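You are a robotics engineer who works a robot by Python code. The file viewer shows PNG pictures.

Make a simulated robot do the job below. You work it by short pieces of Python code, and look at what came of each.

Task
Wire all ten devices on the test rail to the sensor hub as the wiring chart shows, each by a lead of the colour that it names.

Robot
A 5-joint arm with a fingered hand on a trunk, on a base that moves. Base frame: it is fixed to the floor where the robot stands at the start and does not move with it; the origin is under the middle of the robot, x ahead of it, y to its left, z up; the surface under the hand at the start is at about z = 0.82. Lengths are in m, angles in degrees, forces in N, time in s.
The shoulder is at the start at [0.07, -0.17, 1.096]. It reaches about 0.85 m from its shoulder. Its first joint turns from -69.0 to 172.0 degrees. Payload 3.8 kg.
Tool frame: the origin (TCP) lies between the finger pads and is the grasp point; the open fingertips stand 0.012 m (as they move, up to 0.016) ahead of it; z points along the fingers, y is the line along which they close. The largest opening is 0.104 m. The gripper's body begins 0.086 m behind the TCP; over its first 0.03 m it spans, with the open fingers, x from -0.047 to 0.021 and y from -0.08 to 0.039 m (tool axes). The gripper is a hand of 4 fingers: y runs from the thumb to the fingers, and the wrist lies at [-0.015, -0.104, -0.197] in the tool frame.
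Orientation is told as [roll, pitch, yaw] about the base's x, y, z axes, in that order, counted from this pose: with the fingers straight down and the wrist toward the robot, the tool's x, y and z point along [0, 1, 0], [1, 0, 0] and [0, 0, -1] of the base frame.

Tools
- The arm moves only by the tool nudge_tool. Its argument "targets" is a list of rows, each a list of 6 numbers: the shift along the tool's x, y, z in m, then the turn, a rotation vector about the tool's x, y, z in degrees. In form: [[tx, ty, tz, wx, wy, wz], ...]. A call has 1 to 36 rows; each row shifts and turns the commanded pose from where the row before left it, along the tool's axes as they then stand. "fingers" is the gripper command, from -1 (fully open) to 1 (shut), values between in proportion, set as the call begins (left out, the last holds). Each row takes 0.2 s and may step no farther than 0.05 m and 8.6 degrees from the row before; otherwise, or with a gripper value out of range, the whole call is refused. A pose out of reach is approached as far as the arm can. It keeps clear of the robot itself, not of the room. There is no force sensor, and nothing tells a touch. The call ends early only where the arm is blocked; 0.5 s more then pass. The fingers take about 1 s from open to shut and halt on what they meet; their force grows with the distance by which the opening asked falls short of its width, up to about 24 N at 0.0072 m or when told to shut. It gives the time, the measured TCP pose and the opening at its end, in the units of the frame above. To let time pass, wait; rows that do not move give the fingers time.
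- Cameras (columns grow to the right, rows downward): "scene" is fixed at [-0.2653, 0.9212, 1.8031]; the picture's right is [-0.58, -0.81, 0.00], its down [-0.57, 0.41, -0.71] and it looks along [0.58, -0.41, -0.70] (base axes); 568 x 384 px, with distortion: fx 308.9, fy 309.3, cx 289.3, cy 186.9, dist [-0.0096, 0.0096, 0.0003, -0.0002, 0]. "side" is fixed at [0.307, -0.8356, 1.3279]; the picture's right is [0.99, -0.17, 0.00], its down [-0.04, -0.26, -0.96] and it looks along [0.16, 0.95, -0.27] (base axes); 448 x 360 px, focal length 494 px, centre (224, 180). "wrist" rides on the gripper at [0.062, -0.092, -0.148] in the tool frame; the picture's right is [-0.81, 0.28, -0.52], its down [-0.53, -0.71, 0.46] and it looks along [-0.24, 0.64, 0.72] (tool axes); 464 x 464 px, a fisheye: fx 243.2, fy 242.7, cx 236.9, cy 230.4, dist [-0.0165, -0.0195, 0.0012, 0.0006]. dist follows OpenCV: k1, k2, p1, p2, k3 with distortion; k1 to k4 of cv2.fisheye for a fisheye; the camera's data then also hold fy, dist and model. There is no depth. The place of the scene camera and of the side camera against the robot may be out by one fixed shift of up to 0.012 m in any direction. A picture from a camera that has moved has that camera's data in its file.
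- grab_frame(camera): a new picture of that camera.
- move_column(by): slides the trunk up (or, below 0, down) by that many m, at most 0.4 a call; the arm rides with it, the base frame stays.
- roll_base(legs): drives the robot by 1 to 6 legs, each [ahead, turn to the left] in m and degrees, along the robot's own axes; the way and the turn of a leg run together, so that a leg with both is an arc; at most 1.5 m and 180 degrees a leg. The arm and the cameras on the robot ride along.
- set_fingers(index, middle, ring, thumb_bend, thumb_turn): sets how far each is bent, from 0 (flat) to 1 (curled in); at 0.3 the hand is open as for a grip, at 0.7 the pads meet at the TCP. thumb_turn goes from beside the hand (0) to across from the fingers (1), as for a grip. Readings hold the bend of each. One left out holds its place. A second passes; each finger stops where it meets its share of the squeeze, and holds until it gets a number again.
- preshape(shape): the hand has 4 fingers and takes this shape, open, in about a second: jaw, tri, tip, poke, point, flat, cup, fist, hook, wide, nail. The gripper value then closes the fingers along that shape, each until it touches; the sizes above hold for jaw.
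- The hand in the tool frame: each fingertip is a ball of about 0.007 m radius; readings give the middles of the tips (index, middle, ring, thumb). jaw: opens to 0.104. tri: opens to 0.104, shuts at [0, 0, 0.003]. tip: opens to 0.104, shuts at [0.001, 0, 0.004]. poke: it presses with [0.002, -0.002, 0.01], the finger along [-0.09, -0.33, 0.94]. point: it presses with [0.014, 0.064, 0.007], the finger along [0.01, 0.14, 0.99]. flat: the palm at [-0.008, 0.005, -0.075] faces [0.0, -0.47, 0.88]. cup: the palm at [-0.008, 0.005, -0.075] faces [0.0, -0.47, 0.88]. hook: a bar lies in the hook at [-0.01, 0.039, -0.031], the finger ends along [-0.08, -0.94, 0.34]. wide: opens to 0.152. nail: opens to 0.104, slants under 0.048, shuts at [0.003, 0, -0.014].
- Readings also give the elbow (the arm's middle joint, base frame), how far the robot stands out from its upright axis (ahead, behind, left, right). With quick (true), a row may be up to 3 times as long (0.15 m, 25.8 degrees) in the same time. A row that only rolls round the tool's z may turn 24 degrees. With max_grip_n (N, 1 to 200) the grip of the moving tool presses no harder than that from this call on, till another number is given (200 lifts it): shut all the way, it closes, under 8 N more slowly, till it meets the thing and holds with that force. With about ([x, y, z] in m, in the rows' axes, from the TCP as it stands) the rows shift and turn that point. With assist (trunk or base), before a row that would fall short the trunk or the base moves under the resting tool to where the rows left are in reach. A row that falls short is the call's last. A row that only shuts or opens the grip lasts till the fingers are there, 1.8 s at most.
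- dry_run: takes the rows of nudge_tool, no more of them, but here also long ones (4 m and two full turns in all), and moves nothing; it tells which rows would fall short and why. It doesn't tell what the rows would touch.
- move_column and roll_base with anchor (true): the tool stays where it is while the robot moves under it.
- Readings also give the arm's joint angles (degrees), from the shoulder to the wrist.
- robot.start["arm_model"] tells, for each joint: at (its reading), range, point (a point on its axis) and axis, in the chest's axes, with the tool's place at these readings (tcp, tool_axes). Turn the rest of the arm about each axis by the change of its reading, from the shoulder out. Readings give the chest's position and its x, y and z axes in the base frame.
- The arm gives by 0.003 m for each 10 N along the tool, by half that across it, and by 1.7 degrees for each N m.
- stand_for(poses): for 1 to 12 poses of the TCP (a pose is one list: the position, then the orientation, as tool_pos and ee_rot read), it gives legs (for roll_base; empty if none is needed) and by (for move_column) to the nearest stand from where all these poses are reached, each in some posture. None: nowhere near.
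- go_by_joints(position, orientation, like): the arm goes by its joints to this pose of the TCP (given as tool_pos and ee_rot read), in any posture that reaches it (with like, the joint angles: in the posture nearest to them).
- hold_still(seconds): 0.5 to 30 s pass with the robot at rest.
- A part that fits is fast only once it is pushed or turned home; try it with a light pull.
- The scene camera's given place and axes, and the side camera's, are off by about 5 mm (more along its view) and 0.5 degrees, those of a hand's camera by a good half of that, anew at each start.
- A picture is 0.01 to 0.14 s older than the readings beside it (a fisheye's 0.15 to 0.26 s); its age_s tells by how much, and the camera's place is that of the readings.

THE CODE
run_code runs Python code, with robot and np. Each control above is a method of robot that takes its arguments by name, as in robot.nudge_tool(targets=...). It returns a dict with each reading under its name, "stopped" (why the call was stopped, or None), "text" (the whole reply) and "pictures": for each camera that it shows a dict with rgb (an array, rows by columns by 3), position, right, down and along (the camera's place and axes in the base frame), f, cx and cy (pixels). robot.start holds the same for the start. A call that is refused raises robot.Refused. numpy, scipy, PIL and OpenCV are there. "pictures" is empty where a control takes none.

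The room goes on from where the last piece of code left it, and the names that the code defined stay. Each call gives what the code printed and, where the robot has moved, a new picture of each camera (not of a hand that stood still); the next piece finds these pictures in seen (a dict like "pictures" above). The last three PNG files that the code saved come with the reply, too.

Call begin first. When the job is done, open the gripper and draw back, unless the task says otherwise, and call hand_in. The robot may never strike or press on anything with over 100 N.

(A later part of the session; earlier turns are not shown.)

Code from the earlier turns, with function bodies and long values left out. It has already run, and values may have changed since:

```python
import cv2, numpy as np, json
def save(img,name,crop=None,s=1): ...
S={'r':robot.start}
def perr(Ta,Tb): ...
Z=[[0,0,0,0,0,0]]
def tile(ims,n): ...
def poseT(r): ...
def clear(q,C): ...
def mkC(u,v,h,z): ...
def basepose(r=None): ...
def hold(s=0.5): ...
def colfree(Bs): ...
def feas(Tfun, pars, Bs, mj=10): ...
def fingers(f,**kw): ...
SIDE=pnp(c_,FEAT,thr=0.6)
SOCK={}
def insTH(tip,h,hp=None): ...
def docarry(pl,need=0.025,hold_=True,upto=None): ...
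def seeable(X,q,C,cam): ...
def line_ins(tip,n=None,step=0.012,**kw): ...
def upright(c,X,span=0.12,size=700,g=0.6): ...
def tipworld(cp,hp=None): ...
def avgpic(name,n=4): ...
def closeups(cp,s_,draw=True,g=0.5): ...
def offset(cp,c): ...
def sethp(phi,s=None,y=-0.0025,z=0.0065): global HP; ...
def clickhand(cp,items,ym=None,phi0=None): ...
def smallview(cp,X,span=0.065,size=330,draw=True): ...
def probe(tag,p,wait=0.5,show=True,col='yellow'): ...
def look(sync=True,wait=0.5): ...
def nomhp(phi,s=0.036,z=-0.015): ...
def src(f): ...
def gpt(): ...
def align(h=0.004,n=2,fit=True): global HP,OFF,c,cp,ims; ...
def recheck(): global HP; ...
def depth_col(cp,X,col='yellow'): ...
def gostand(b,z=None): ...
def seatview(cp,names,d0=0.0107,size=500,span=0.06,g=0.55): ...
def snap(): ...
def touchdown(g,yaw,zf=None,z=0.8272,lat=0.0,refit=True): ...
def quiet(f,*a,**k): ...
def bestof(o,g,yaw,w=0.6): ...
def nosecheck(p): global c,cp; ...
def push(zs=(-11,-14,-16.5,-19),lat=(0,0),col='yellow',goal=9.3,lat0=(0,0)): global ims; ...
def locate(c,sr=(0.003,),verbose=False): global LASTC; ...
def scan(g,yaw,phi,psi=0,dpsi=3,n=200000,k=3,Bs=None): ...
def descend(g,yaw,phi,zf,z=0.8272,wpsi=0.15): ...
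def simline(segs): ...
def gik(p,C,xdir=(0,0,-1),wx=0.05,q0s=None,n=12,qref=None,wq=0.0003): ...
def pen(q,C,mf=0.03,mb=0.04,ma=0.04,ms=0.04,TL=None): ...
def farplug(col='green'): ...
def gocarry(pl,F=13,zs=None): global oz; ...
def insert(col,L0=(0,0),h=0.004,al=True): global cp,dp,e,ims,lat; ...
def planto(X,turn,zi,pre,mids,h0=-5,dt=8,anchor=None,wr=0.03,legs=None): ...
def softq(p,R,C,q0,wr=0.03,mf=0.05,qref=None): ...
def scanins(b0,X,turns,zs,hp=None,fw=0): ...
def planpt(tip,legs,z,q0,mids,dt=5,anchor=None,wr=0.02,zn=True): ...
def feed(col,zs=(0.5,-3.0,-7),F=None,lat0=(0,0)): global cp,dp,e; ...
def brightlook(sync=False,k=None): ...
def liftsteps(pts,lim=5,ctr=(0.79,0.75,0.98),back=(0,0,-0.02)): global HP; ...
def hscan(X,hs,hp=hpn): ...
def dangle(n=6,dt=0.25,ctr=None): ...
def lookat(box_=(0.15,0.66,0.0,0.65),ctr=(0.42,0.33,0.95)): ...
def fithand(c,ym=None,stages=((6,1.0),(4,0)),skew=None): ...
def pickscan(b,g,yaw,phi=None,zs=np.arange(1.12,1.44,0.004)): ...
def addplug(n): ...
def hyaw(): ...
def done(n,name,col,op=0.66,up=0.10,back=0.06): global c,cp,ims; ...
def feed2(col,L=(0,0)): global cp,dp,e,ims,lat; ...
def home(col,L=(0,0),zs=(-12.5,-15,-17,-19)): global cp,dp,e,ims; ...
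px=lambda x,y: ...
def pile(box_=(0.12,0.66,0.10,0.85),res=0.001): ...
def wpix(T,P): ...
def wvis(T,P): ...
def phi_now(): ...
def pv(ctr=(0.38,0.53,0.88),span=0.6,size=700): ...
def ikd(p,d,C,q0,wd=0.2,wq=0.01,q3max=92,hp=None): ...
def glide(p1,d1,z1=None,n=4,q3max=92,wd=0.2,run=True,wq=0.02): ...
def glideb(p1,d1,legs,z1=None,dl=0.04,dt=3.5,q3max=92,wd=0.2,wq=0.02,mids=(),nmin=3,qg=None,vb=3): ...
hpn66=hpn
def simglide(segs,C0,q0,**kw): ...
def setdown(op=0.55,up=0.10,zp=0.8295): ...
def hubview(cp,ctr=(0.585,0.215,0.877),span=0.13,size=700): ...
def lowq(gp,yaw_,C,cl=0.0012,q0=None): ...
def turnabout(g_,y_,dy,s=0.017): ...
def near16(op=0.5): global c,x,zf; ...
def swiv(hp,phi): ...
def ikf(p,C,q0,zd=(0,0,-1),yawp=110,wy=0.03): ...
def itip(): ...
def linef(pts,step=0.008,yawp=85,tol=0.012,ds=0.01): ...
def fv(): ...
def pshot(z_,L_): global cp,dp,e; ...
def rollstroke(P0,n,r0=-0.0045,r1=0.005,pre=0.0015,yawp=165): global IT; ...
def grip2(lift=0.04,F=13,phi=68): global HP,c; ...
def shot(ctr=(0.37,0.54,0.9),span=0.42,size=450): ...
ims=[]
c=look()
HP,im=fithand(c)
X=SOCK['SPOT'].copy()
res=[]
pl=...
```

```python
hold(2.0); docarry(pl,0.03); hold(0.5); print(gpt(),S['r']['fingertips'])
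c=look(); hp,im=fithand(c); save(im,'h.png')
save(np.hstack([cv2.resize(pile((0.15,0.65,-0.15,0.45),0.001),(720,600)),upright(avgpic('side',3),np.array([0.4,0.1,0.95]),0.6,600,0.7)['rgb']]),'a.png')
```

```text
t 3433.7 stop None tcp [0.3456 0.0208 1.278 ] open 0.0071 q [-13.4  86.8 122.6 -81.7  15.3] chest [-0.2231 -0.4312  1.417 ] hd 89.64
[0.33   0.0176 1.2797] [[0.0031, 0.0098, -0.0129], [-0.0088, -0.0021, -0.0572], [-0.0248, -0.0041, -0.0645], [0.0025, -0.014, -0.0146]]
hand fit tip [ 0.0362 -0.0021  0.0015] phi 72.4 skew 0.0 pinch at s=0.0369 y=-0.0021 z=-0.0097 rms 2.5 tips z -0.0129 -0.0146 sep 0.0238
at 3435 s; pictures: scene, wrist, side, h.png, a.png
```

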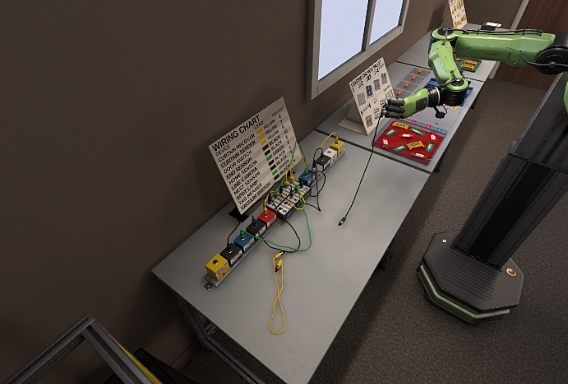

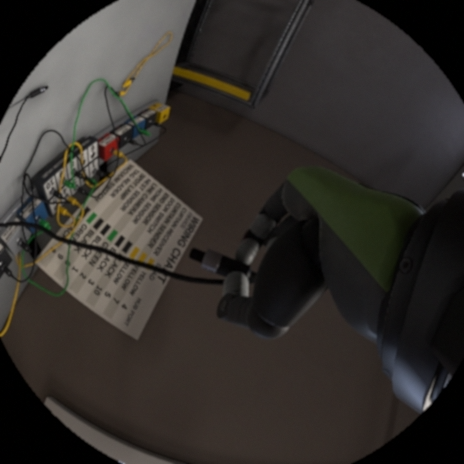

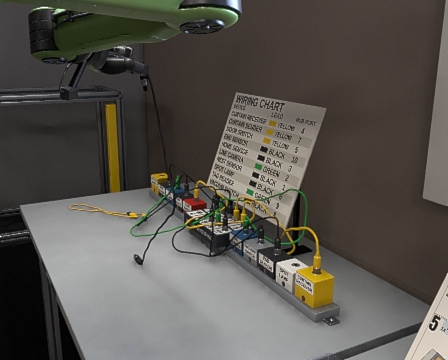

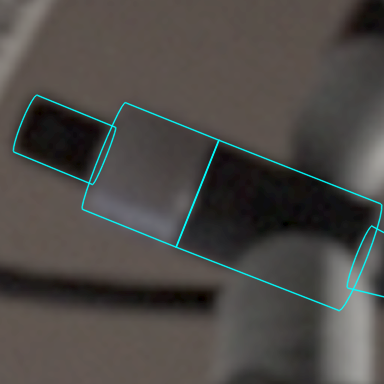

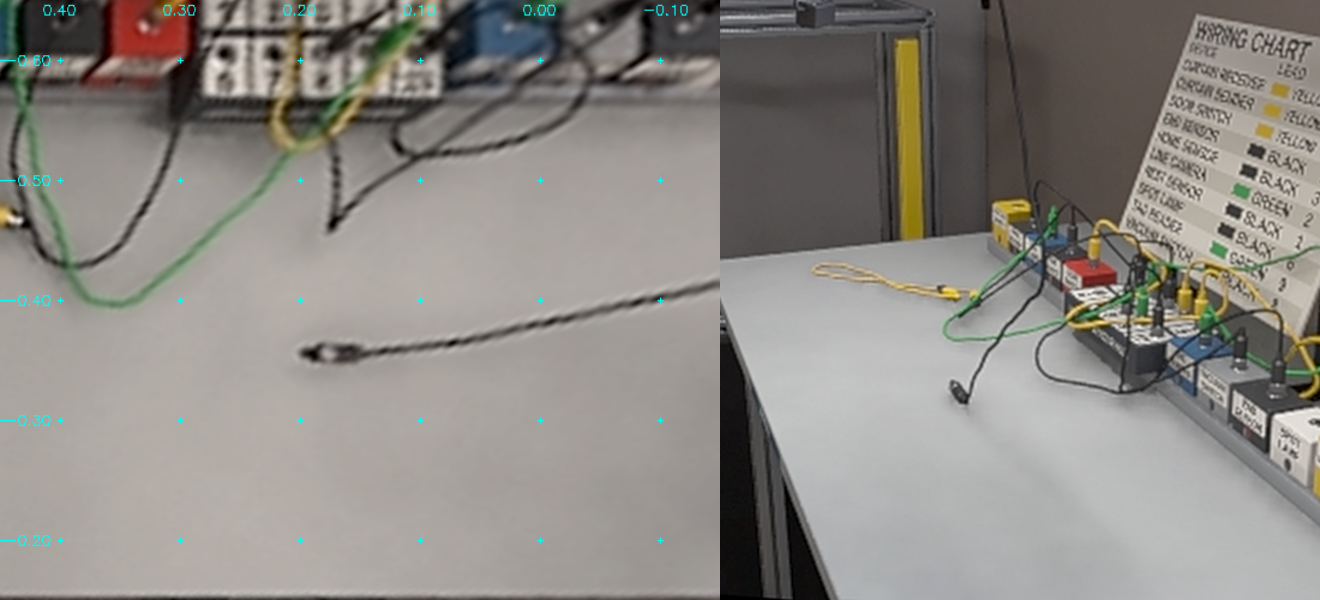

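```python
hpn=hpn66
scanins(basepose(),X,(-15,-18,-21),(1.2,1.22,1.24))
pl=planto(X,-17,1.22,(-0.09,0,0.09),[np.array([0.37,-0.10,1.12])],h0=0,dt=2.2,wr=0.02,anchor=np.array([0.355,0.145,0.83]))
```

```text
-15 1.2 h 7 dh -5.3 [ -0.  63.  68. -10. -12.] f 0.0079 yR b 0.050 a 0.073
-15 1.22 h 7 dh -1.8 [  1.  60.  65.  -7. -15.] f 0.0079 yR b 0.050 a 0.075
-15 1.24 h 7 dh -0.8 [  3.  57.  61.  -4. -19.] f 0.0079 yR b 0.050 a 0.077
-18 1.2 h -1 dh -4.8 [ 10.  55.  69. -21. -23.] f 0.0080 yR b 0.048 a 0.063
-18 1.22 h 1 dh -3.9 [ 10.  53.  66. -16. -24.] f 0.0080 yR b 0.049 a 0.068
-18 1.24 h 2 dh -3.0 [ 11.  51.  62. -12. -26.] f 0.0080 yR b 0.049 a 0.073
-21 1.2 h -3 dh -3.5 [ 17.  49.  68. -24. -31.] f 0.0081 yR b 0.048 a 0.049
-21 1.22 h -2 dh -3.1 [ 17.  47.  65. -20. -32.] f 0.0080 yR b 0.048 a 0.061
-21 1.24 h -1 dh -2.7 [ 17.  46.  61. -15. -34.] f 0.0080 yR b 0.048 a 0.069
h [2.2374] [  8.  55.  66. -14. -21.]
solve_ins cost 3.782339111922909
solve_ins cost 6.585209473616317
solve_ins cost 4.312313513587496
end q [ -6.  72. 101. -50.   1.] [ 0.521 -0.127  1.009]
0 [ 0.   -2.12] z 1.39 [-14.  86. 123. -82.  14.] [0.34 0.02 1.27] [ 0.36 -0.    1.25] rot 1 d [ 0.1 -0.  -1. ] clr 0.238
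1 [ 0.   -2.12] z 1.37 [-14.  84. 124. -82.  12.] [ 0.35 -0.01  1.23] [ 0.37 -0.03  1.21] rot 3 d [ 0.1 -0.1 -1. ] clr 0.208
2 [ 0.   -2.12] z 1.34 [-15.  82. 125. -82.  10.] [ 0.36 -0.03  1.19] [ 0.37 -0.06  1.17] rot 5 d [ 0.  -0.1 -1. ] clr 0.184
3 [ 0.   -2.12] z 1.32 [-16.  80. 125. -81.   9.] [ 0.37 -0.06  1.15] [ 0.38 -0.08  1.13] rot 7 d [ 0.  -0.1 -1. ] clr 0.164
4 [ 0.   -2.12] z 1.29 [-16.  79. 123. -79.   7.] [ 0.39 -0.08  1.12] [ 0.4  -0.1   1.09] rot 8 d [ 0.  -0.2 -1. ] clr 0.150
5 [ 0.   -2.12] z 1.27 [-14.  77. 117. -72.   5.] [ 0.43 -0.09  1.09] [ 0.44 -0.11  1.06] rot 7 d [ 0.  -0.1 -1. ] clr 0.141
6 [ 0.   -2.12] z 1.24 [-11.  76. 111. -64.   4.] [ 0.46 -0.1   1.06] [ 0.47 -0.12  1.04] rot 5 d [-0.  -0.1 -1. ] clr 0.098
7 [ 0.   -2.12] z 1.22 [ -8.  74. 105. -55.   2.] [ 0.5  -0.11  1.03] [ 0.51 -0.13  1.01] rot 2 d [-0.  -0.1 -1. ] clr 0.057
steps 8 worst 0.057 last 0.046 dq [ 2. -1. -3.  5. -1.] box [ 0.34 -0.13  1.01] [0.51 0.02 1.27]
max dist to anchor 0.463
at 3435 s; pictures: none, as the robot has not moved
```

```python
pl=planto(X,-21,1.22,(-0.08,0,0.08),[np.array([0.37,-0.10,1.12])],h0=0,dt=2.2,wr=0.02,anchor=np.array([0.355,0.145,0.83]))
```

```text
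h [-1.9904] [ 17.  47.  65. -20. -32.]
end q [  5.  58.  97. -45. -18.] [ 0.53  -0.127  0.999]
0 [ 0.  -2.1] z 1.40 [-13.  85. 123. -81.  14.] [0.34 0.02 1.27] [ 0.36 -0.    1.25] rot 1 d [ 0.1 -0.  -1. ] clr 0.240
1 [ 0.  -2.1] z 1.38 [-12.  82. 124. -81.  10.] [ 0.35 -0.    1.24] [ 0.36 -0.02  1.22] rot 3 d [ 0.1 -0.1 -1. ] clr 0.211
2 [ 0.  -2.1] z 1.36 [-12.  79. 124. -80.   7.] [ 0.35 -0.02  1.21] [ 0.37 -0.04  1.19] rot 5 d [ 0.  -0.1 -1. ] clr 0.187
3 [ 0.  -2.1] z 1.34 [-12.  77. 125. -79.   3.] [ 0.36 -0.04  1.17] [ 0.38 -0.07  1.15] rot 7 d [ 0.  -0.1 -1. ] clr 0.169
4 [ 0.  -2.1] z 1.32 [-12.  74. 125. -78.   0.] [ 0.37 -0.07  1.14] [ 0.38 -0.09  1.12] rot 9 d [ 0.  -0.2 -1. ] clr 0.156
5 [ 0.  -2.1] z 1.30 [-10.  72. 122. -75.  -3.] [ 0.39 -0.08  1.11] [ 0.4  -0.1   1.09] rot 9 d [ 0.  -0.2 -1. ] clr 0.149
6 [ 0.  -2.1] z 1.28 [ -8.  70. 117. -69.  -6.] [ 0.42 -0.09  1.09] [ 0.43 -0.11  1.07] rot 8 d [ 0.  -0.1 -1. ] clr 0.147
7 [ 0.  -2.1] z 1.26 [ -5.  67. 112. -62. -10.] [ 0.45 -0.09  1.07] [ 0.46 -0.12  1.05] rot 7 d [ 0.  -0.1 -1. ] clr 0.113
8 [ 0.  -2.1] z 1.24 [ -1.  64. 106. -55. -13.] [ 0.48 -0.1   1.04] [ 0.49 -0.13  1.02] rot 4 d [ 0.  -0.1 -1. ] clr 0.077
9 [ 0.  -2.1] z 1.22 [  3.  60. 101. -48. -16.] [ 0.51 -0.11  1.02] [ 0.52 -0.14  1.  ] rot 2 d [ 0. -0. -1.] clr 0.045
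steps 10 worst 0.045 last 0.037 dq [ 2. -2. -3.  3. -2.] box [ 0.34 -0.14  1.  ] [0.52 0.02 1.28]
max dist to anchor 0.463
at 3435 s; pictures: none, as the robot has not moved
```

```python
gocarry(pl)
c=look(); cp=locate(c); s_=avgpic('side',6); vs,ims_=closeups(cp,s_); save(tile(ims_,2),'a.png'); print(S['r']['opening'],S['r']['fingertips'])
ctr=np.array([0.55,-0.10,0.92]); sc=avgpic('scene',3)
save(np.hstack([upright(cp,ctr,0.30,620,0.5)['rgb'],upright(s_,ctr,0.30,620,0.7)['rgb'],upright(sc,ctr,0.40,620,0.7)['rgb']]),'b.png')
```

```text
t 3460.8 stop None tcp [ 0.5248 -0.1412  0.9988] open 0.0067 q [  2.9  60.2 100.2 -48.  -16.4] chest [-0.2241 -0.4325  1.2198] hd 68.23
hand fit tip [ 0.036  -0.0021  0.002 ] phi 72.3 skew 0.0 pinch at s=0.0367 y=-0.0021 z=-0.0091 rms 3.9 tips z -0.0129 -0.0146 sep 0.0238
z 1.16 h -6 dh -3.6 [ 19.  50.  73. -32. -31.] f 0.008 yR b 0.047 a 0.018 s 0.219 side 0.008
z 1.19 h -4 dh -3.4 [ 18.  48.  69. -26. -32.] f 0.008 yR b 0.048 a 0.040 s 0.215 side 0.008
z 1.22 h -2 dh -3.0 [ 18.  47.  64. -19. -34.] f 0.008 yR b 0.048 a 0.059 s 0.209 side 0.007
z 1.25 h -0 dh -2.3 [ 18.  44.  59. -12. -36.] f 0.008 yR b 0.049 a 0.071 s 0.202 side 0.007
z 1.28 h 1 dh -1.6 [ 20.  42.  51.  -6. -39.] f 0.008 yR b 0.049 a 0.082 s 0.195 side 0.007
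0.0067 [[0.0031, 0.0098, -0.0129], [-0.0088, -0.0021, -0.0572], [-0.0248, -0.0041, -0.0645], [0.0025, -0.014, -0.0146]]
at 3463 s; pictures: scene, wrist, side, h.png, a.png, b.png
```

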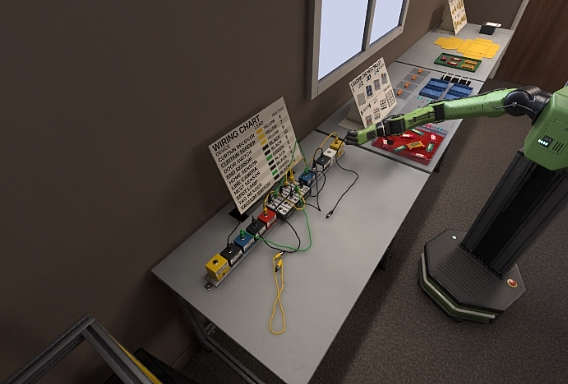

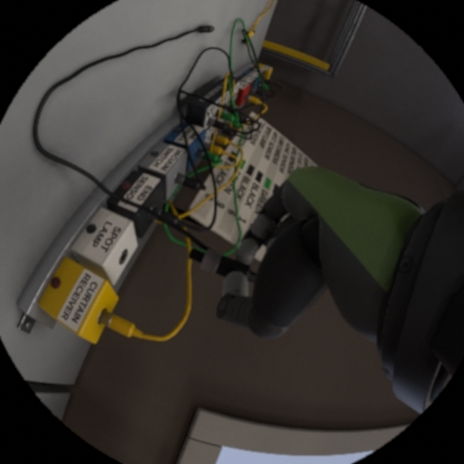

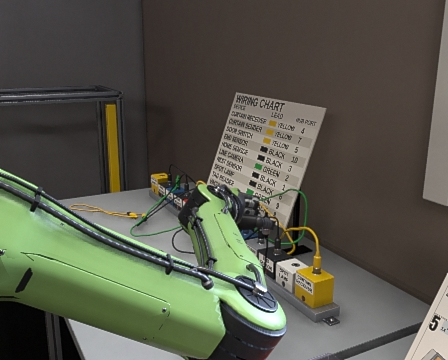

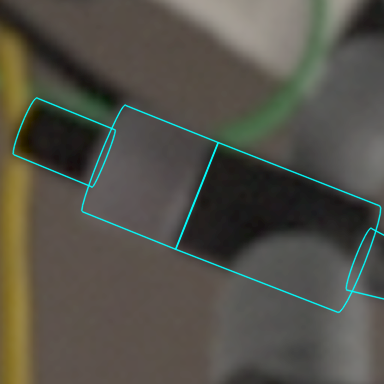

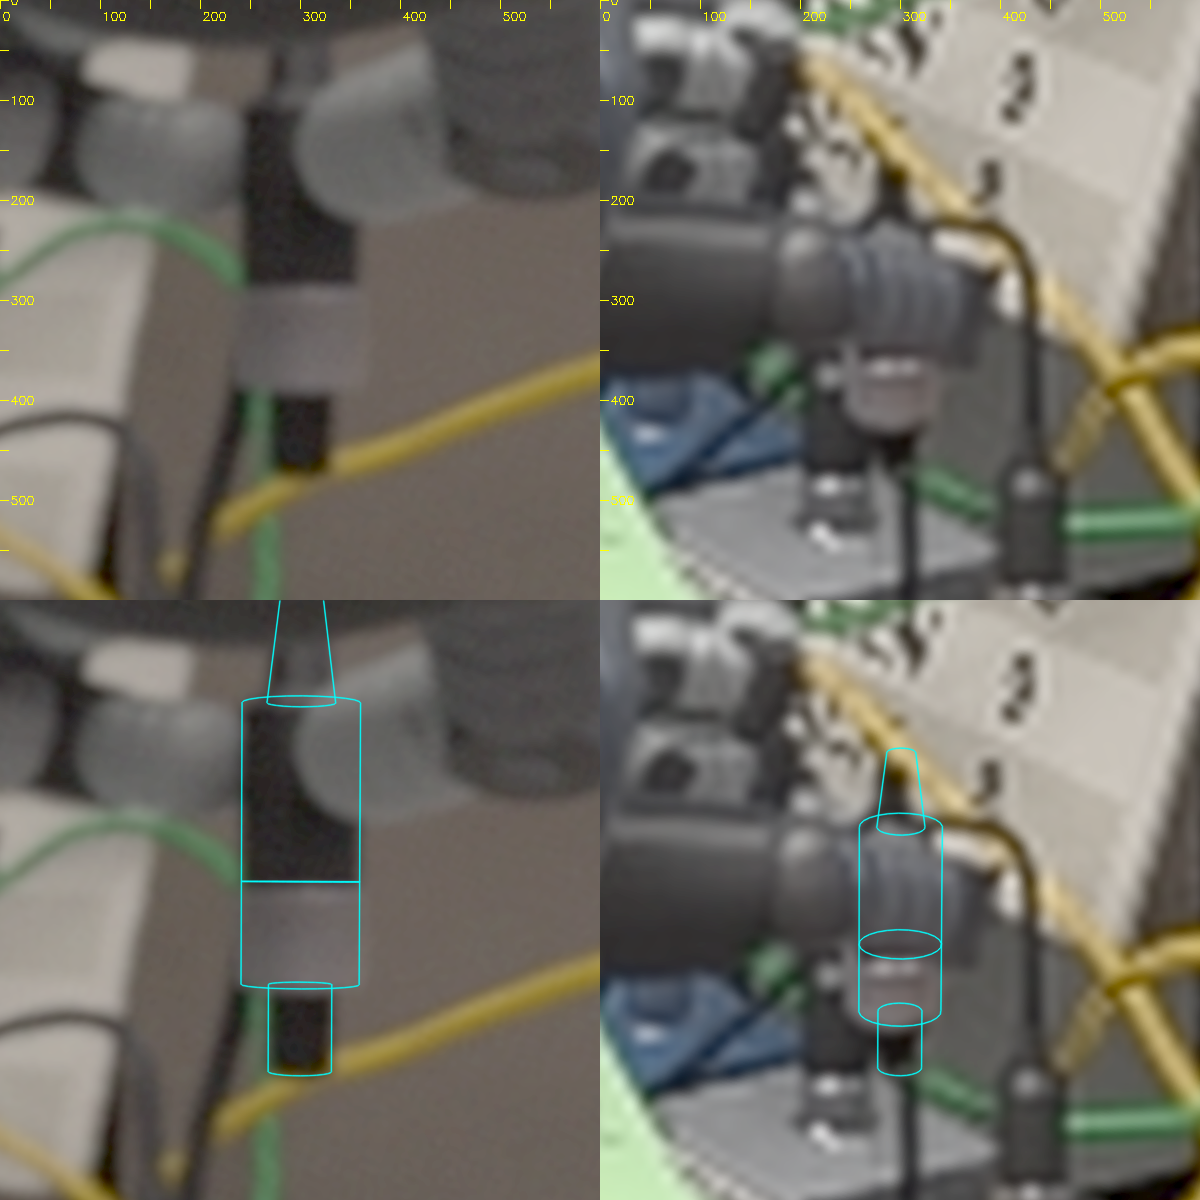

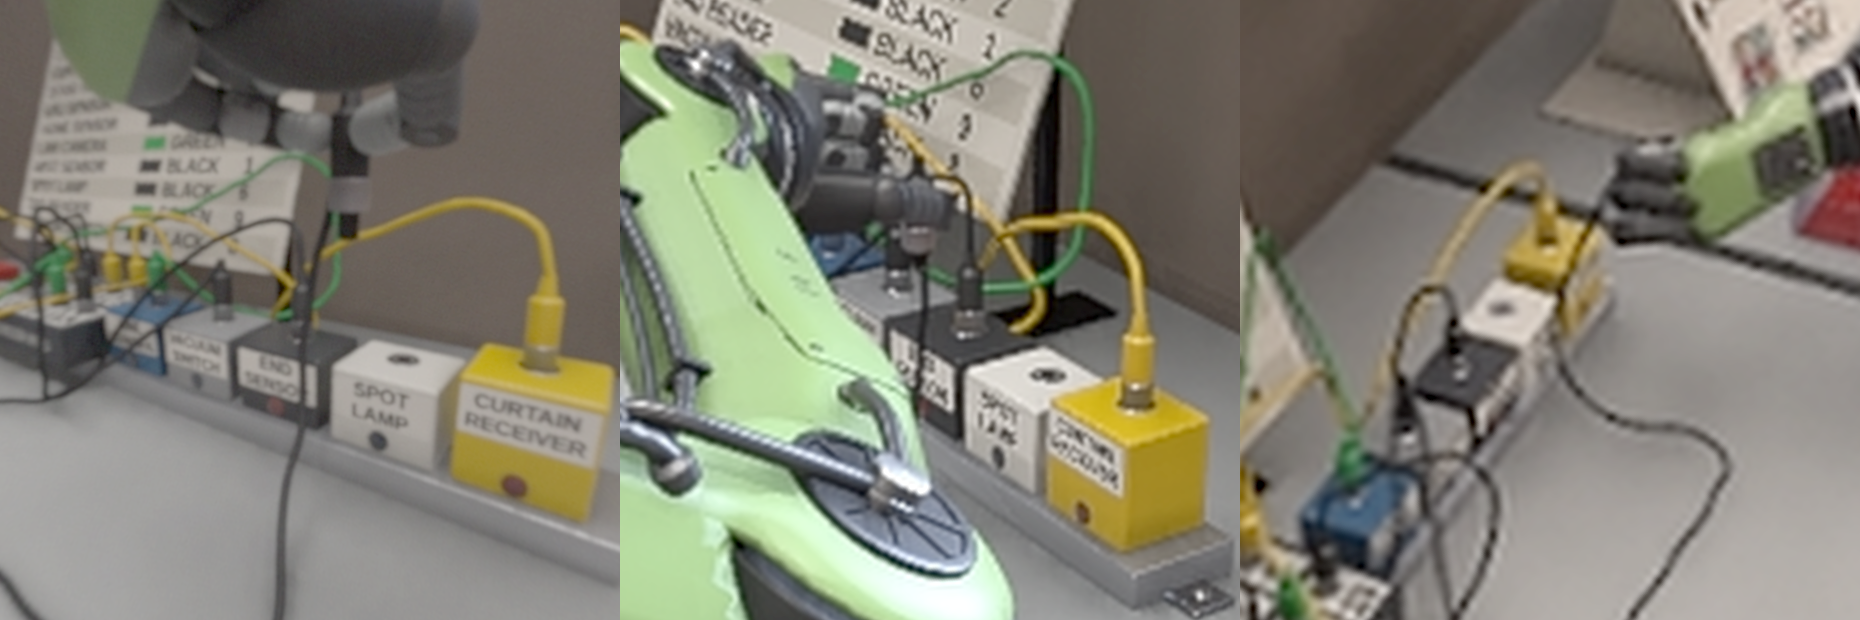

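```python
HP=clickhand(cp,[(vs[0],np.array([301,476]),(300,190),0.0003),(vs[1],np.array([292,470]),(293,240),0.0005)],phi0=71); OFF=offset(cp,c)
line_ins(X+[-0.03,0,0.06]-OFF); line_ins(X+[0,0,0.035]-OFF)
c=look(); cp=locate(c); s_=avgpic('side',6); sc=avgpic('scene',4); ctr=X+[0,0,0.025]
save(np.hstack([upright(cp,ctr,0.16,620,0.5)['rgb'],upright(s_,ctr,0.18,620,0.7)['rgb'],upright(sc,ctr,0.25,620,0.7)['rgb']]),'b.png')
vs,ims_=closeups(cp,s_); save(tile(ims_,2),'a.png')
```

```text
tip [ 0.0368 -0.0036  0.0001] phi 72.9 skew -1.1 pinch at s=0.0375 y=-0.0029 z=-0.0109 res [-0.1 -0.1 -0.5  0.2  0.4  0.2 -0.9 -0.4  0.1  0.9]
at 3466 s; pictures: scene, wrist, side, b.png, a.png
```

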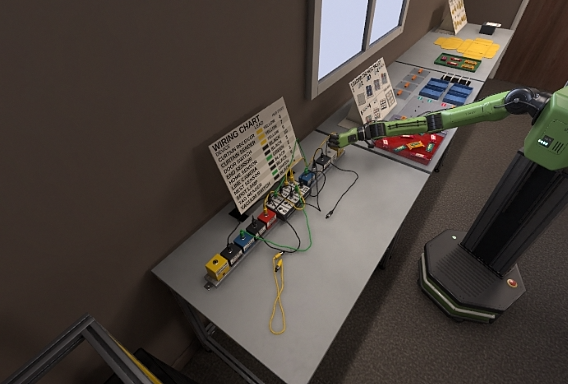

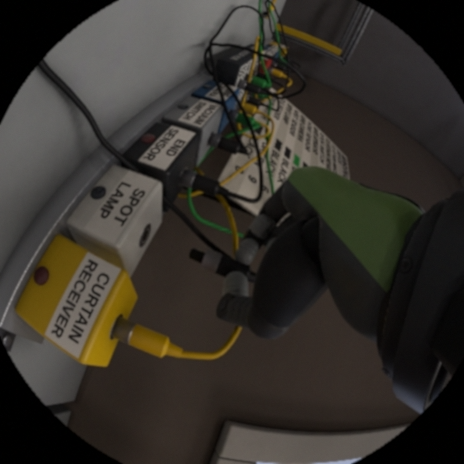

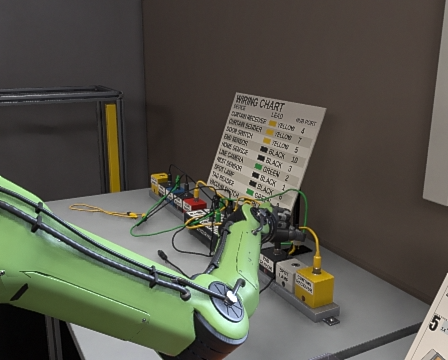

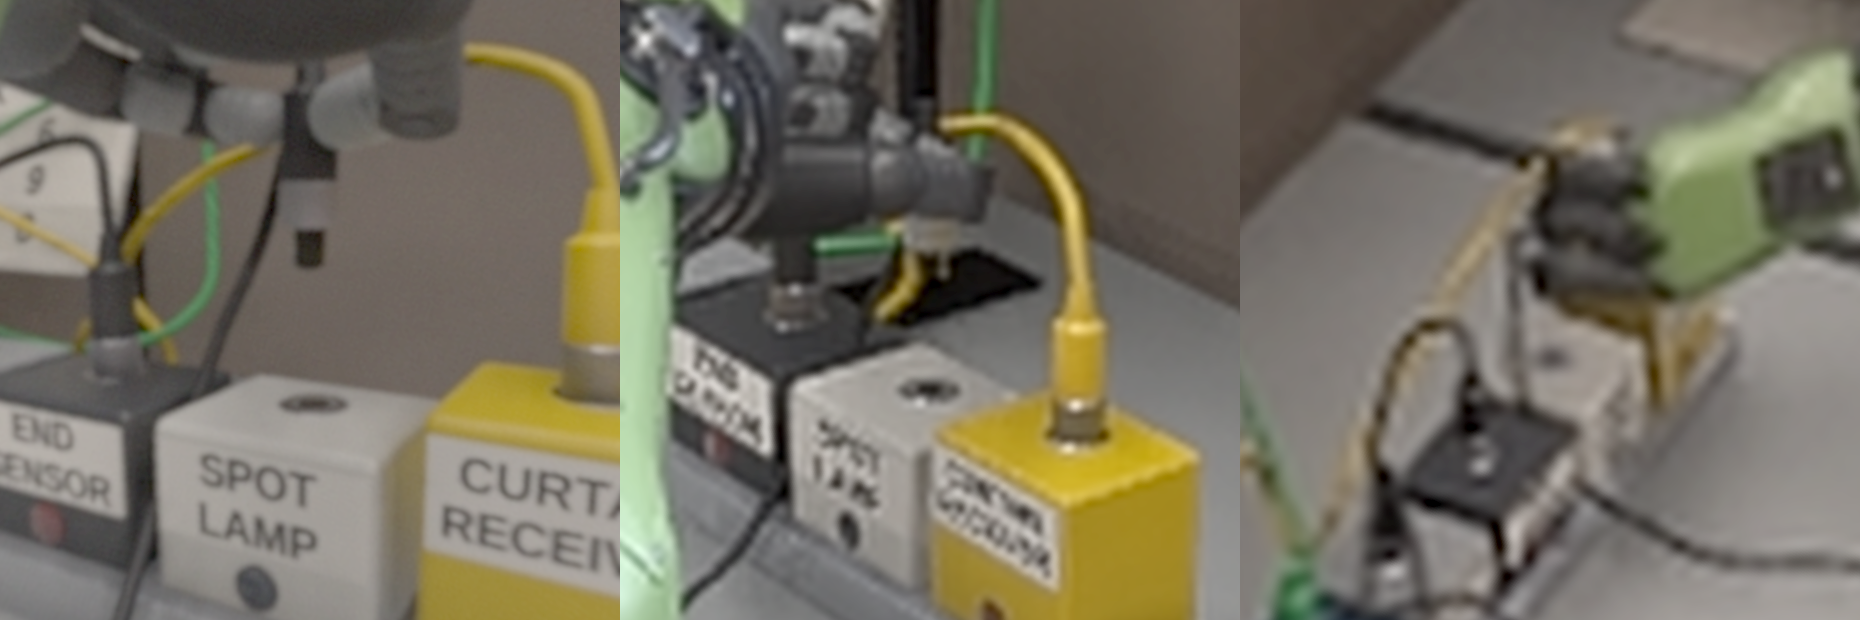

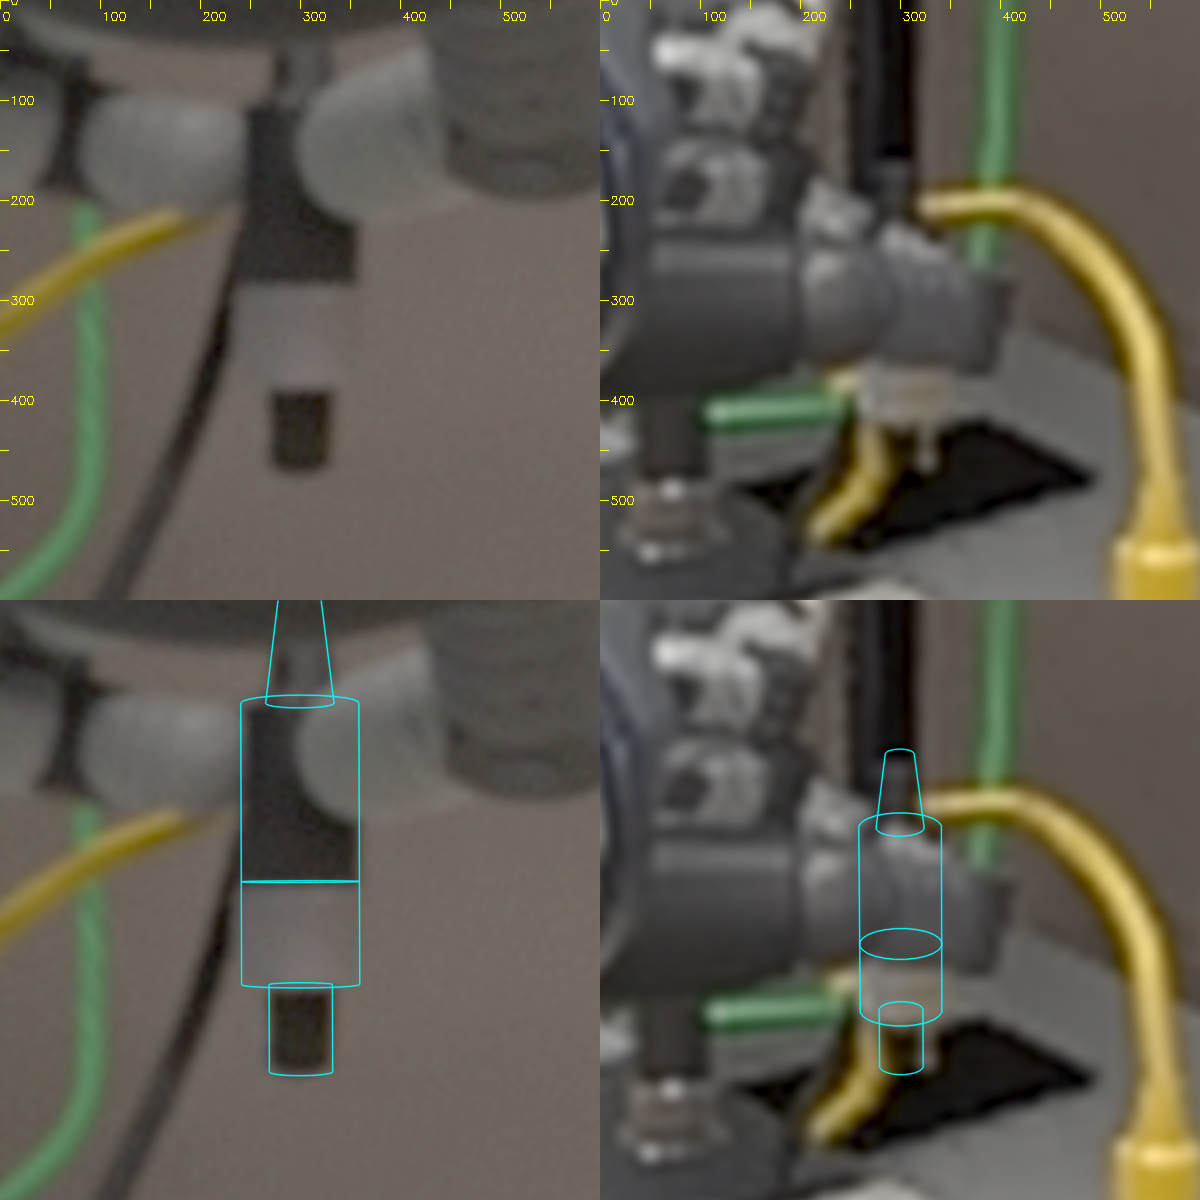

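```python
HP=clickhand(cp,[(vs[0],np.array([301,473]),(300,190),0.0003),(vs[1],np.array([302,472]),(296,240),0.0006)],phi0=72); OFF=offset(cp,c)
line_ins(X+[0,0,0.012]-OFF); c=look(False); cp=locate(c); e=align(0.004,3,fit=False); top=np.hstack(ims); im=nosecheck((0,0,1.5)); save(top,'b.png'); save(im,'a.png')
```

```text
tip [ 0.037  -0.0034  0.0005] phi 71.8 skew -0.8 pinch at s=0.0379 y=-0.0029 z=-0.0113 res [ 0.   0.1 -0.6  0.1 -0.5  0.4 -1.  -0.3 -0.   0.8]
tip err [ 0.3 -1.2  3.4] d [ 0.001  0.001 -1.   ] OFF [ 1.1  0.5 -2.4]
tip err [1.3 1.5 4.3] d [ 0.003  0.002 -1.   ] OFF [ 1.4 -0.7 -3.1]
tip err [-0.4 -0.1  3.9] d [ 0.     0.001 -1.   ] OFF [ 2.7  0.8 -2.8]
hand [1.  1.1 1.4]
wrist right [ 0.47 -0.88]; side right [ 0.8 -0.6];
at 3471 s; pictures: scene, wrist, side, b.png, a.png
```

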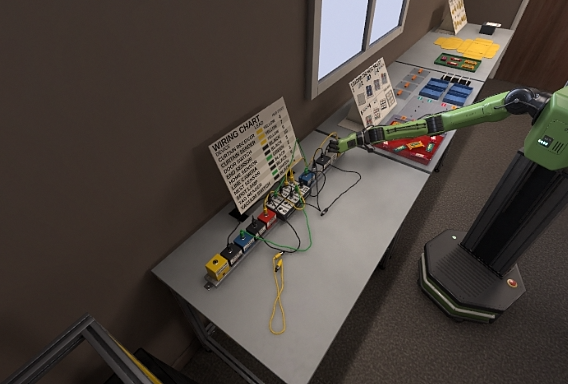

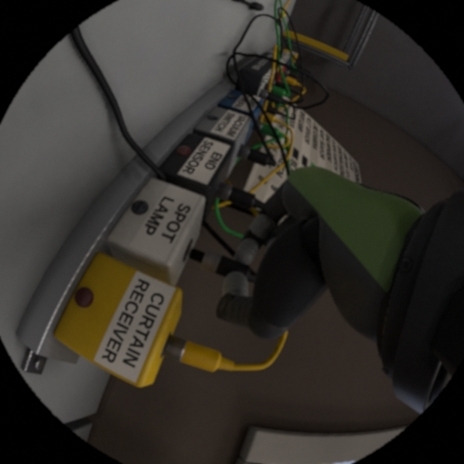

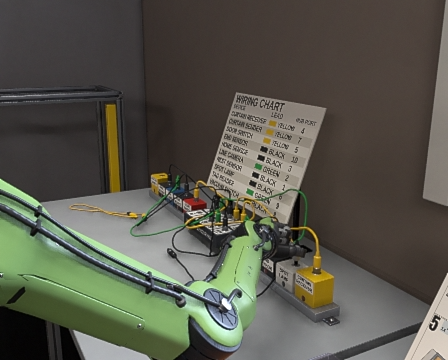

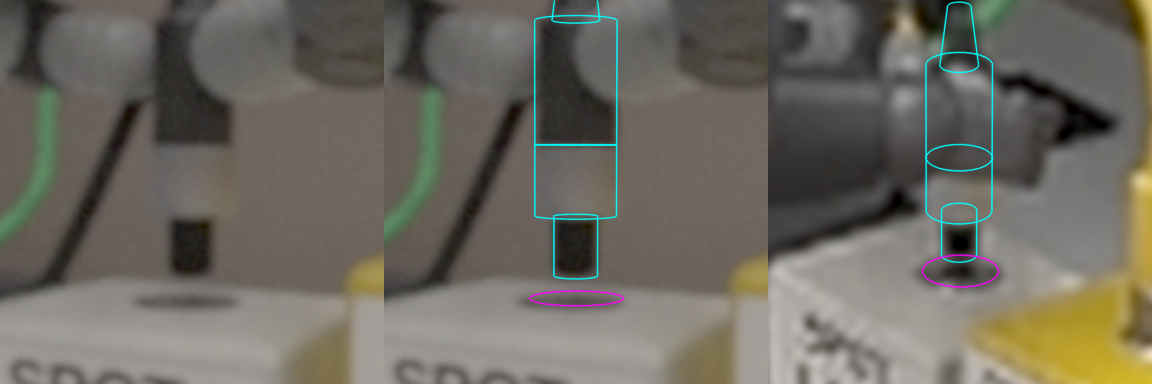

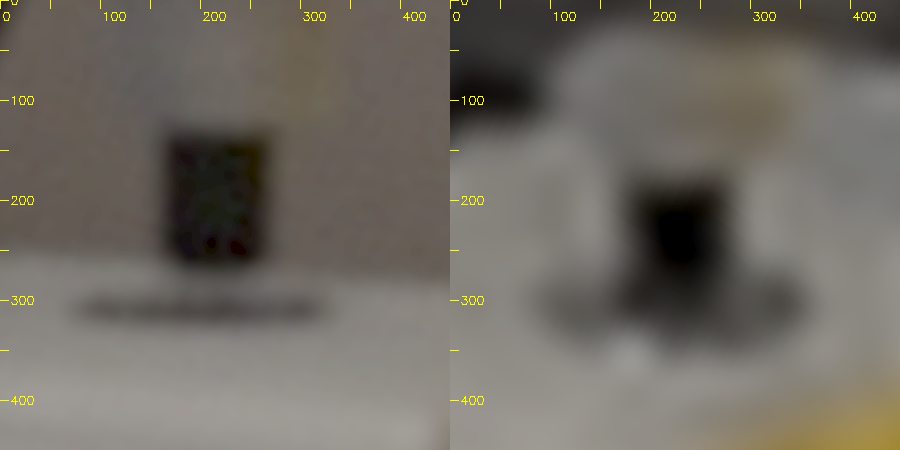

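```python
OFF=OFF+np.array([0.001,0.0007,0]); im=nosecheck((0.1,1.2,0.5)); save(im,'a.png')
```

```text
hand [-2.6 -0.6  0.5]
wrist right [ 0.47 -0.88]; side right [ 0.8 -0.6];
at 3472 s; pictures: scene, wrist, side, a.png
```

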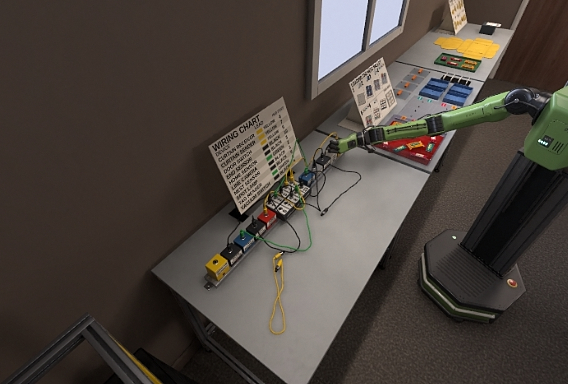

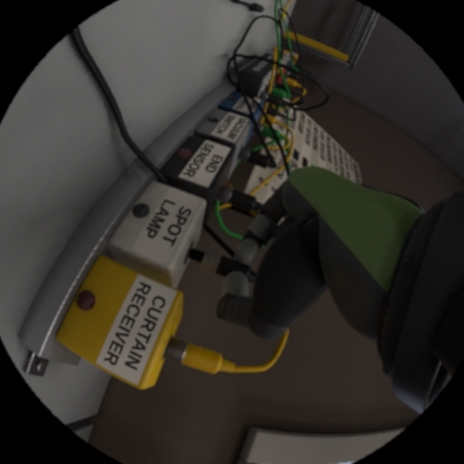

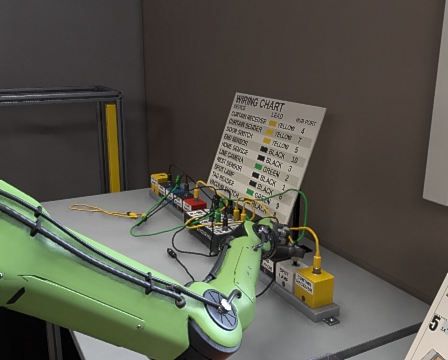

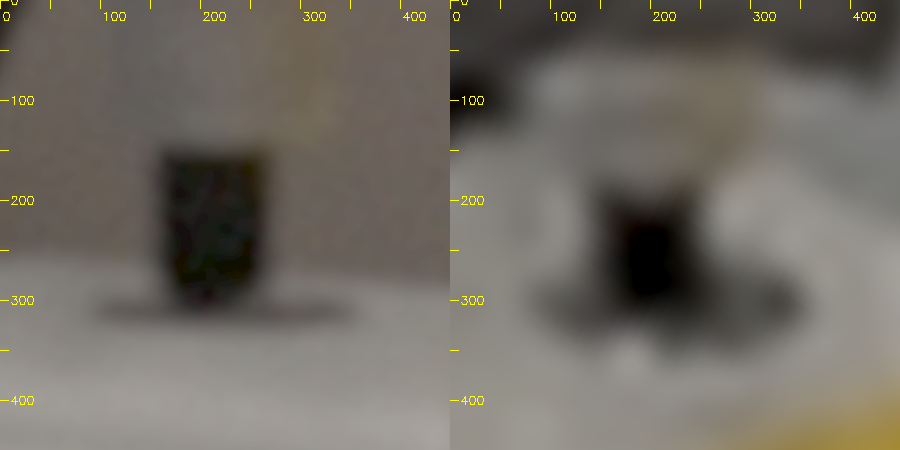

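```python
OFF=OFF-np.array([0.0013,0.0017,0]); im=nosecheck((0,0,0.8)); save(im,'a.png'); print(perr(S['Tc'],poseT(S['r'])).round(1))
```

```text
hand [-0.5  0.7  0.9]
wrist right [ 0.47 -0.88]; side right [ 0.8 -0.6]; [ 2.  -0.2  0.1 -0.1  0.1 -0.2]
at 3473 s; pictures: scene, wrist, side, a.png
```

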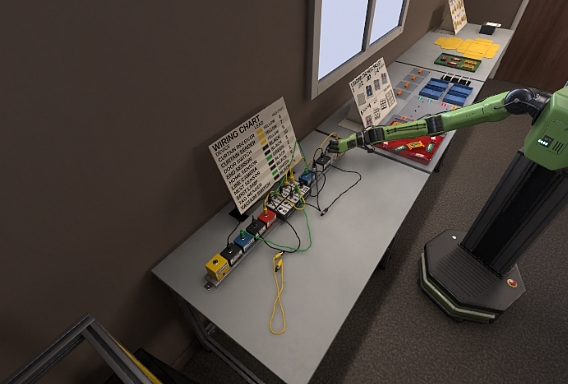

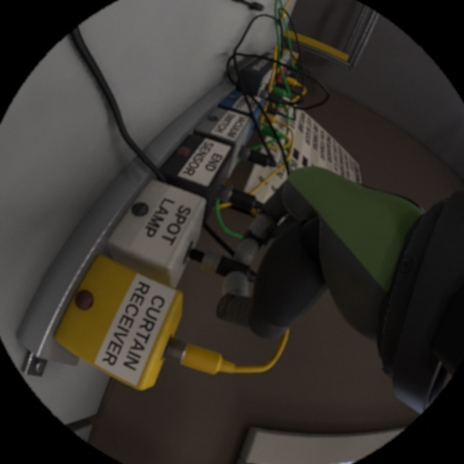

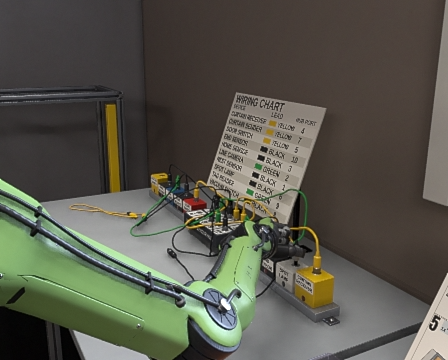

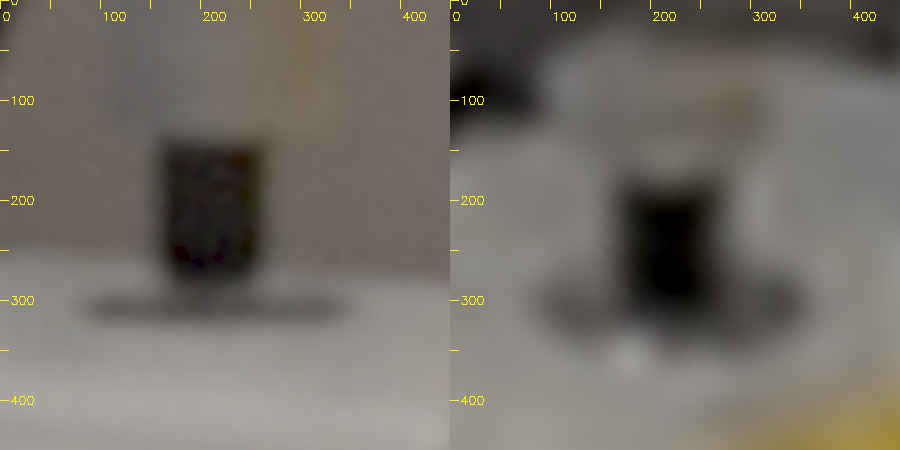

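```python
feed2('black',(0,0))
```

```text
in (np.float64(0.0), np.float64(0.0), 0.5) hand [-1.   1.1  0.2] depth 0.1 open 0.0067 [0.0031, 0.0098, -0.0129] [0.0025, -0.014, -0.0146]
in (np.float64(0.0), np.float64(0.0), -3) hand [-2.4  0.  -2.1] depth 2.3 open 0.0067 [0.0031, 0.0098, -0.0129] [0.0025, -0.014, -0.0146]
in (1.2, -0.5, -6.5) hand [-0.7  1.2 -4. ] depth 3.4 open 0.0062 [0.0058, 0.01, -0.0115] [0.0025, -0.014, -0.0146]
in (1.5, -1.6, -9.5) hand [-1.7 -0.6 -5.5] depth 4.9 open 0.0062 [0.0058, 0.01, -0.0115] [0.0021, -0.0142, -0.0149]
at 3478 s; pictures: scene, wrist, side, a.png
```

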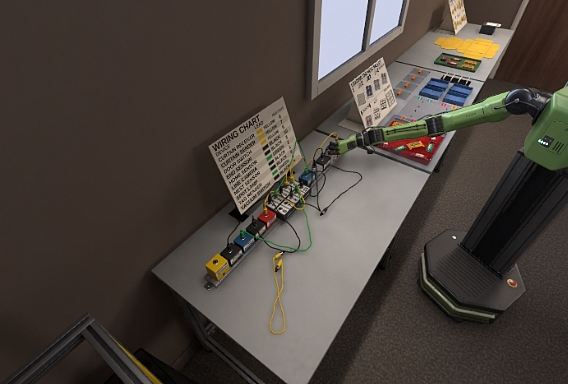

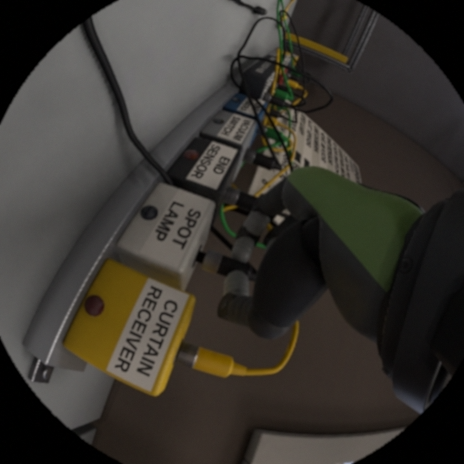

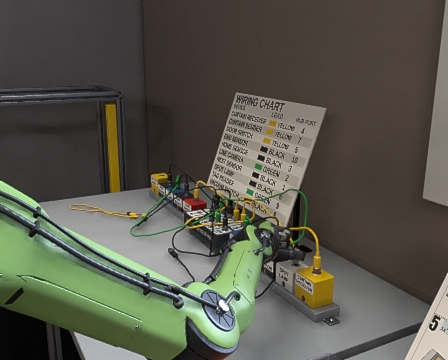

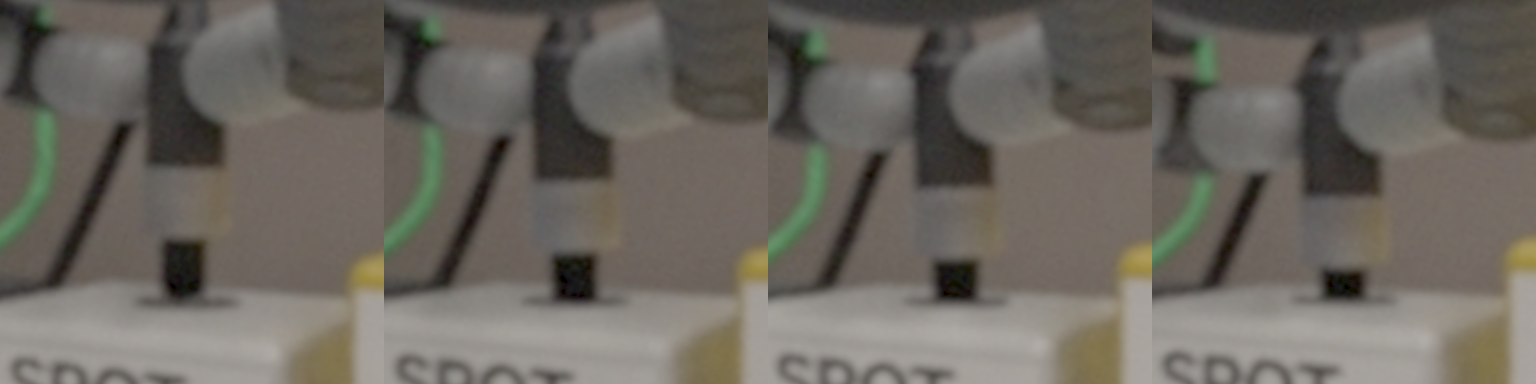

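```python
ims=[]; e,dp,cp=probe('in',(2.2,-1.6,-11.5),col='black')
line_ins(X+np.array([1.8,-1.2,-8])/1000-OFF,tol=0.02)
c=look(False); cp=locate(c); t=tipworld(cp)[0]; print((t-X)*1000)
fingers(0.62); c=look(); cp=locate(c); dp=depth_col(cp,X,'black'); print('free depth %.1f'%dp); ims.append(smallview(cp,X,size=384,draw=False))
s_=avgpic('side',5); ims.append(upright(s_,X+[0,0,0.025],0.09,384,0.7)['rgb']); save(np.hstack(ims),'a.png')
```

```text
in (2.2, -1.6, -11.5) hand [-1.7 -0.8 -6.1] depth 5.4 open 0.0061 [0.0058, 0.01, -0.0115] [0.0021, -0.0142, -0.0149]
[-0.5669 -0.7822 -6.1268]
open 0.0199 tips [[0.0033, 0.0167, -0.0126], [-0.0092, -0.0045, -0.0493]] [0.0023, -0.0182, -0.0153]
free depth 5.4
at 3482 s; pictures: scene, wrist, side, a.png
```

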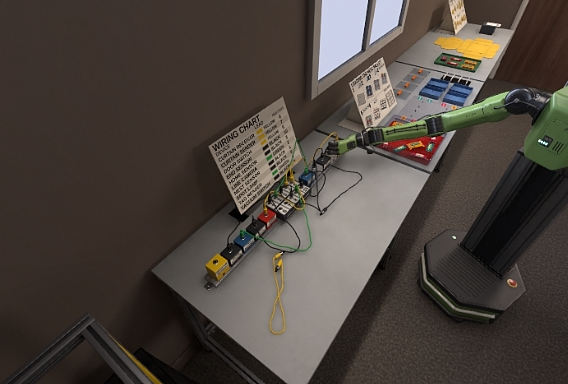

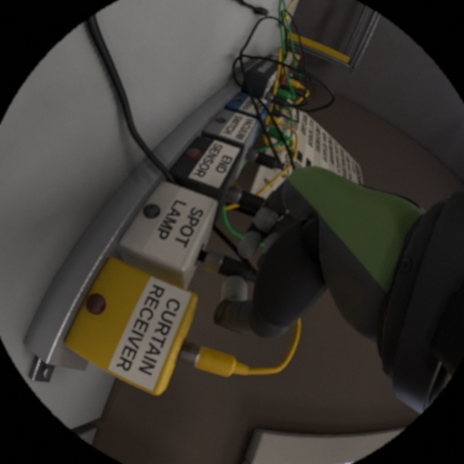

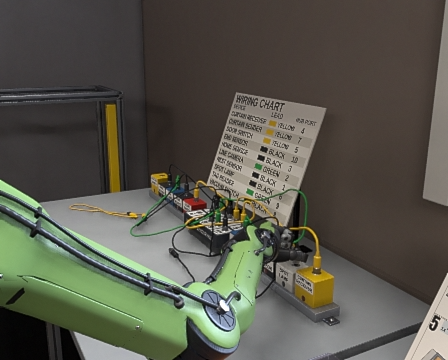

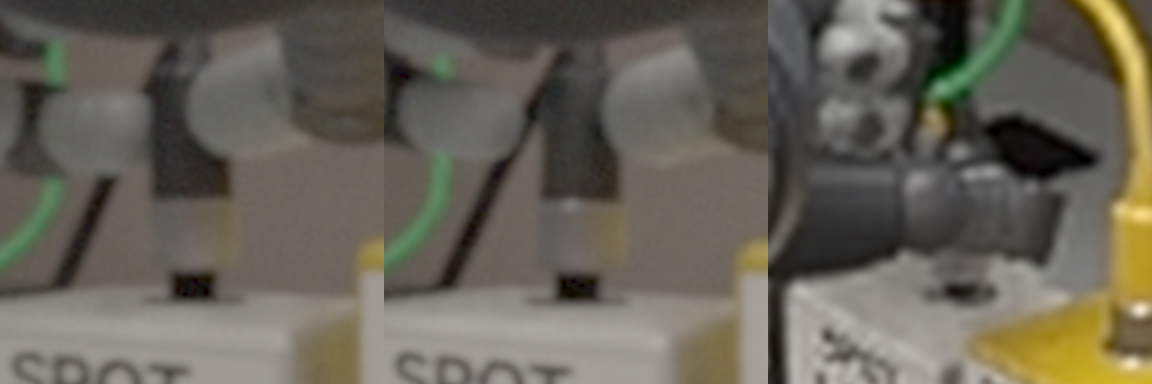

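```python
def regrip2(dp,phi,s=0.036,z=-0.0158,F=13,col='black',L=(0,0)):
    global HP,OFF,ims,c,cp
    c=look(); cp=locate(c); HP=nomhp(phi,s,z); OFF=offset(cp,c); tgt=X+[L[0]/1000,L[1]/1000,-dp/1000]
    for k in range(3):
        line_ins(tgt-OFF); c=look(False); cp=locate(c); e=(tipworld(cp)[0]-tgt)*1000; print('err',e.round(1))
        if np.linalg.norm(e)<1.0: break
        OFF=OFF+0.6*e/1000
    ims.append(smallview(cp,X,size=384))
    fingers(1.0,max_grip_n=5); hold(0.5); robot.nudge_tool(targets=Z,fingers=1.0,max_grip_n=F); c=look(False); cp=locate(c); ims.append(smallview(cp,X,size=384,draw=False)); print('open',S['r']['opening'],'depth %.1f'%depth_col(cp,X,col),S['r']['fingertips'])
ims=[]; regrip2(5.4,70,s=0.037,F=14,L=(0,0.3))
e,dp,cp=push((-9,-12,-14.5,-17),(0.3,-0.3),'black'); save(tile(ims,3),'a.png')
```

```text
err [ 0.3  0.  -0.3]
open 0.0105 tips [[0.0026, 0.0107, -0.0135], [-0.0091, -0.0037, -0.0509]] [0.0024, -0.0139, -0.0151]
open 0.0082 depth 4.9 [[0.0037, 0.0111, -0.0138], [-0.0084, -0.0022, -0.0578], [-0.0246, -0.004, -0.0647], [0.0021, -0.0131, -0.0157]]
push (0.3, -0.3, -9) hand [ 0.   0.9 -6.3] depth 4.7 open 0.0082 [0.0026, 0.0093, -0.0131] [0.0021, -0.0131, -0.0157]
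push (0.3, -0.8, -12) hand [-1.1  1.  -7.6] depth 5.8 open 0.0081 [0.0029, 0.0104, -0.0123] [0.0021, -0.0131, -0.0157]
push (1.0, -1.4, -14.5) hand [-0.9  1.5 -8.5] depth 6.2 open 0.0082 [0.0029, 0.0104, -0.0123] [0.0006, -0.0135, -0.0161]
push (1.5, -2.4, -17) hand [-0.7  0.7 -9.7] depth 6.6 open 0.0083 [0.0029, 0.0104, -0.0123] [0.0006, -0.0135, -0.0161]
at 3491 s; pictures: scene, wrist, side, a.png
```

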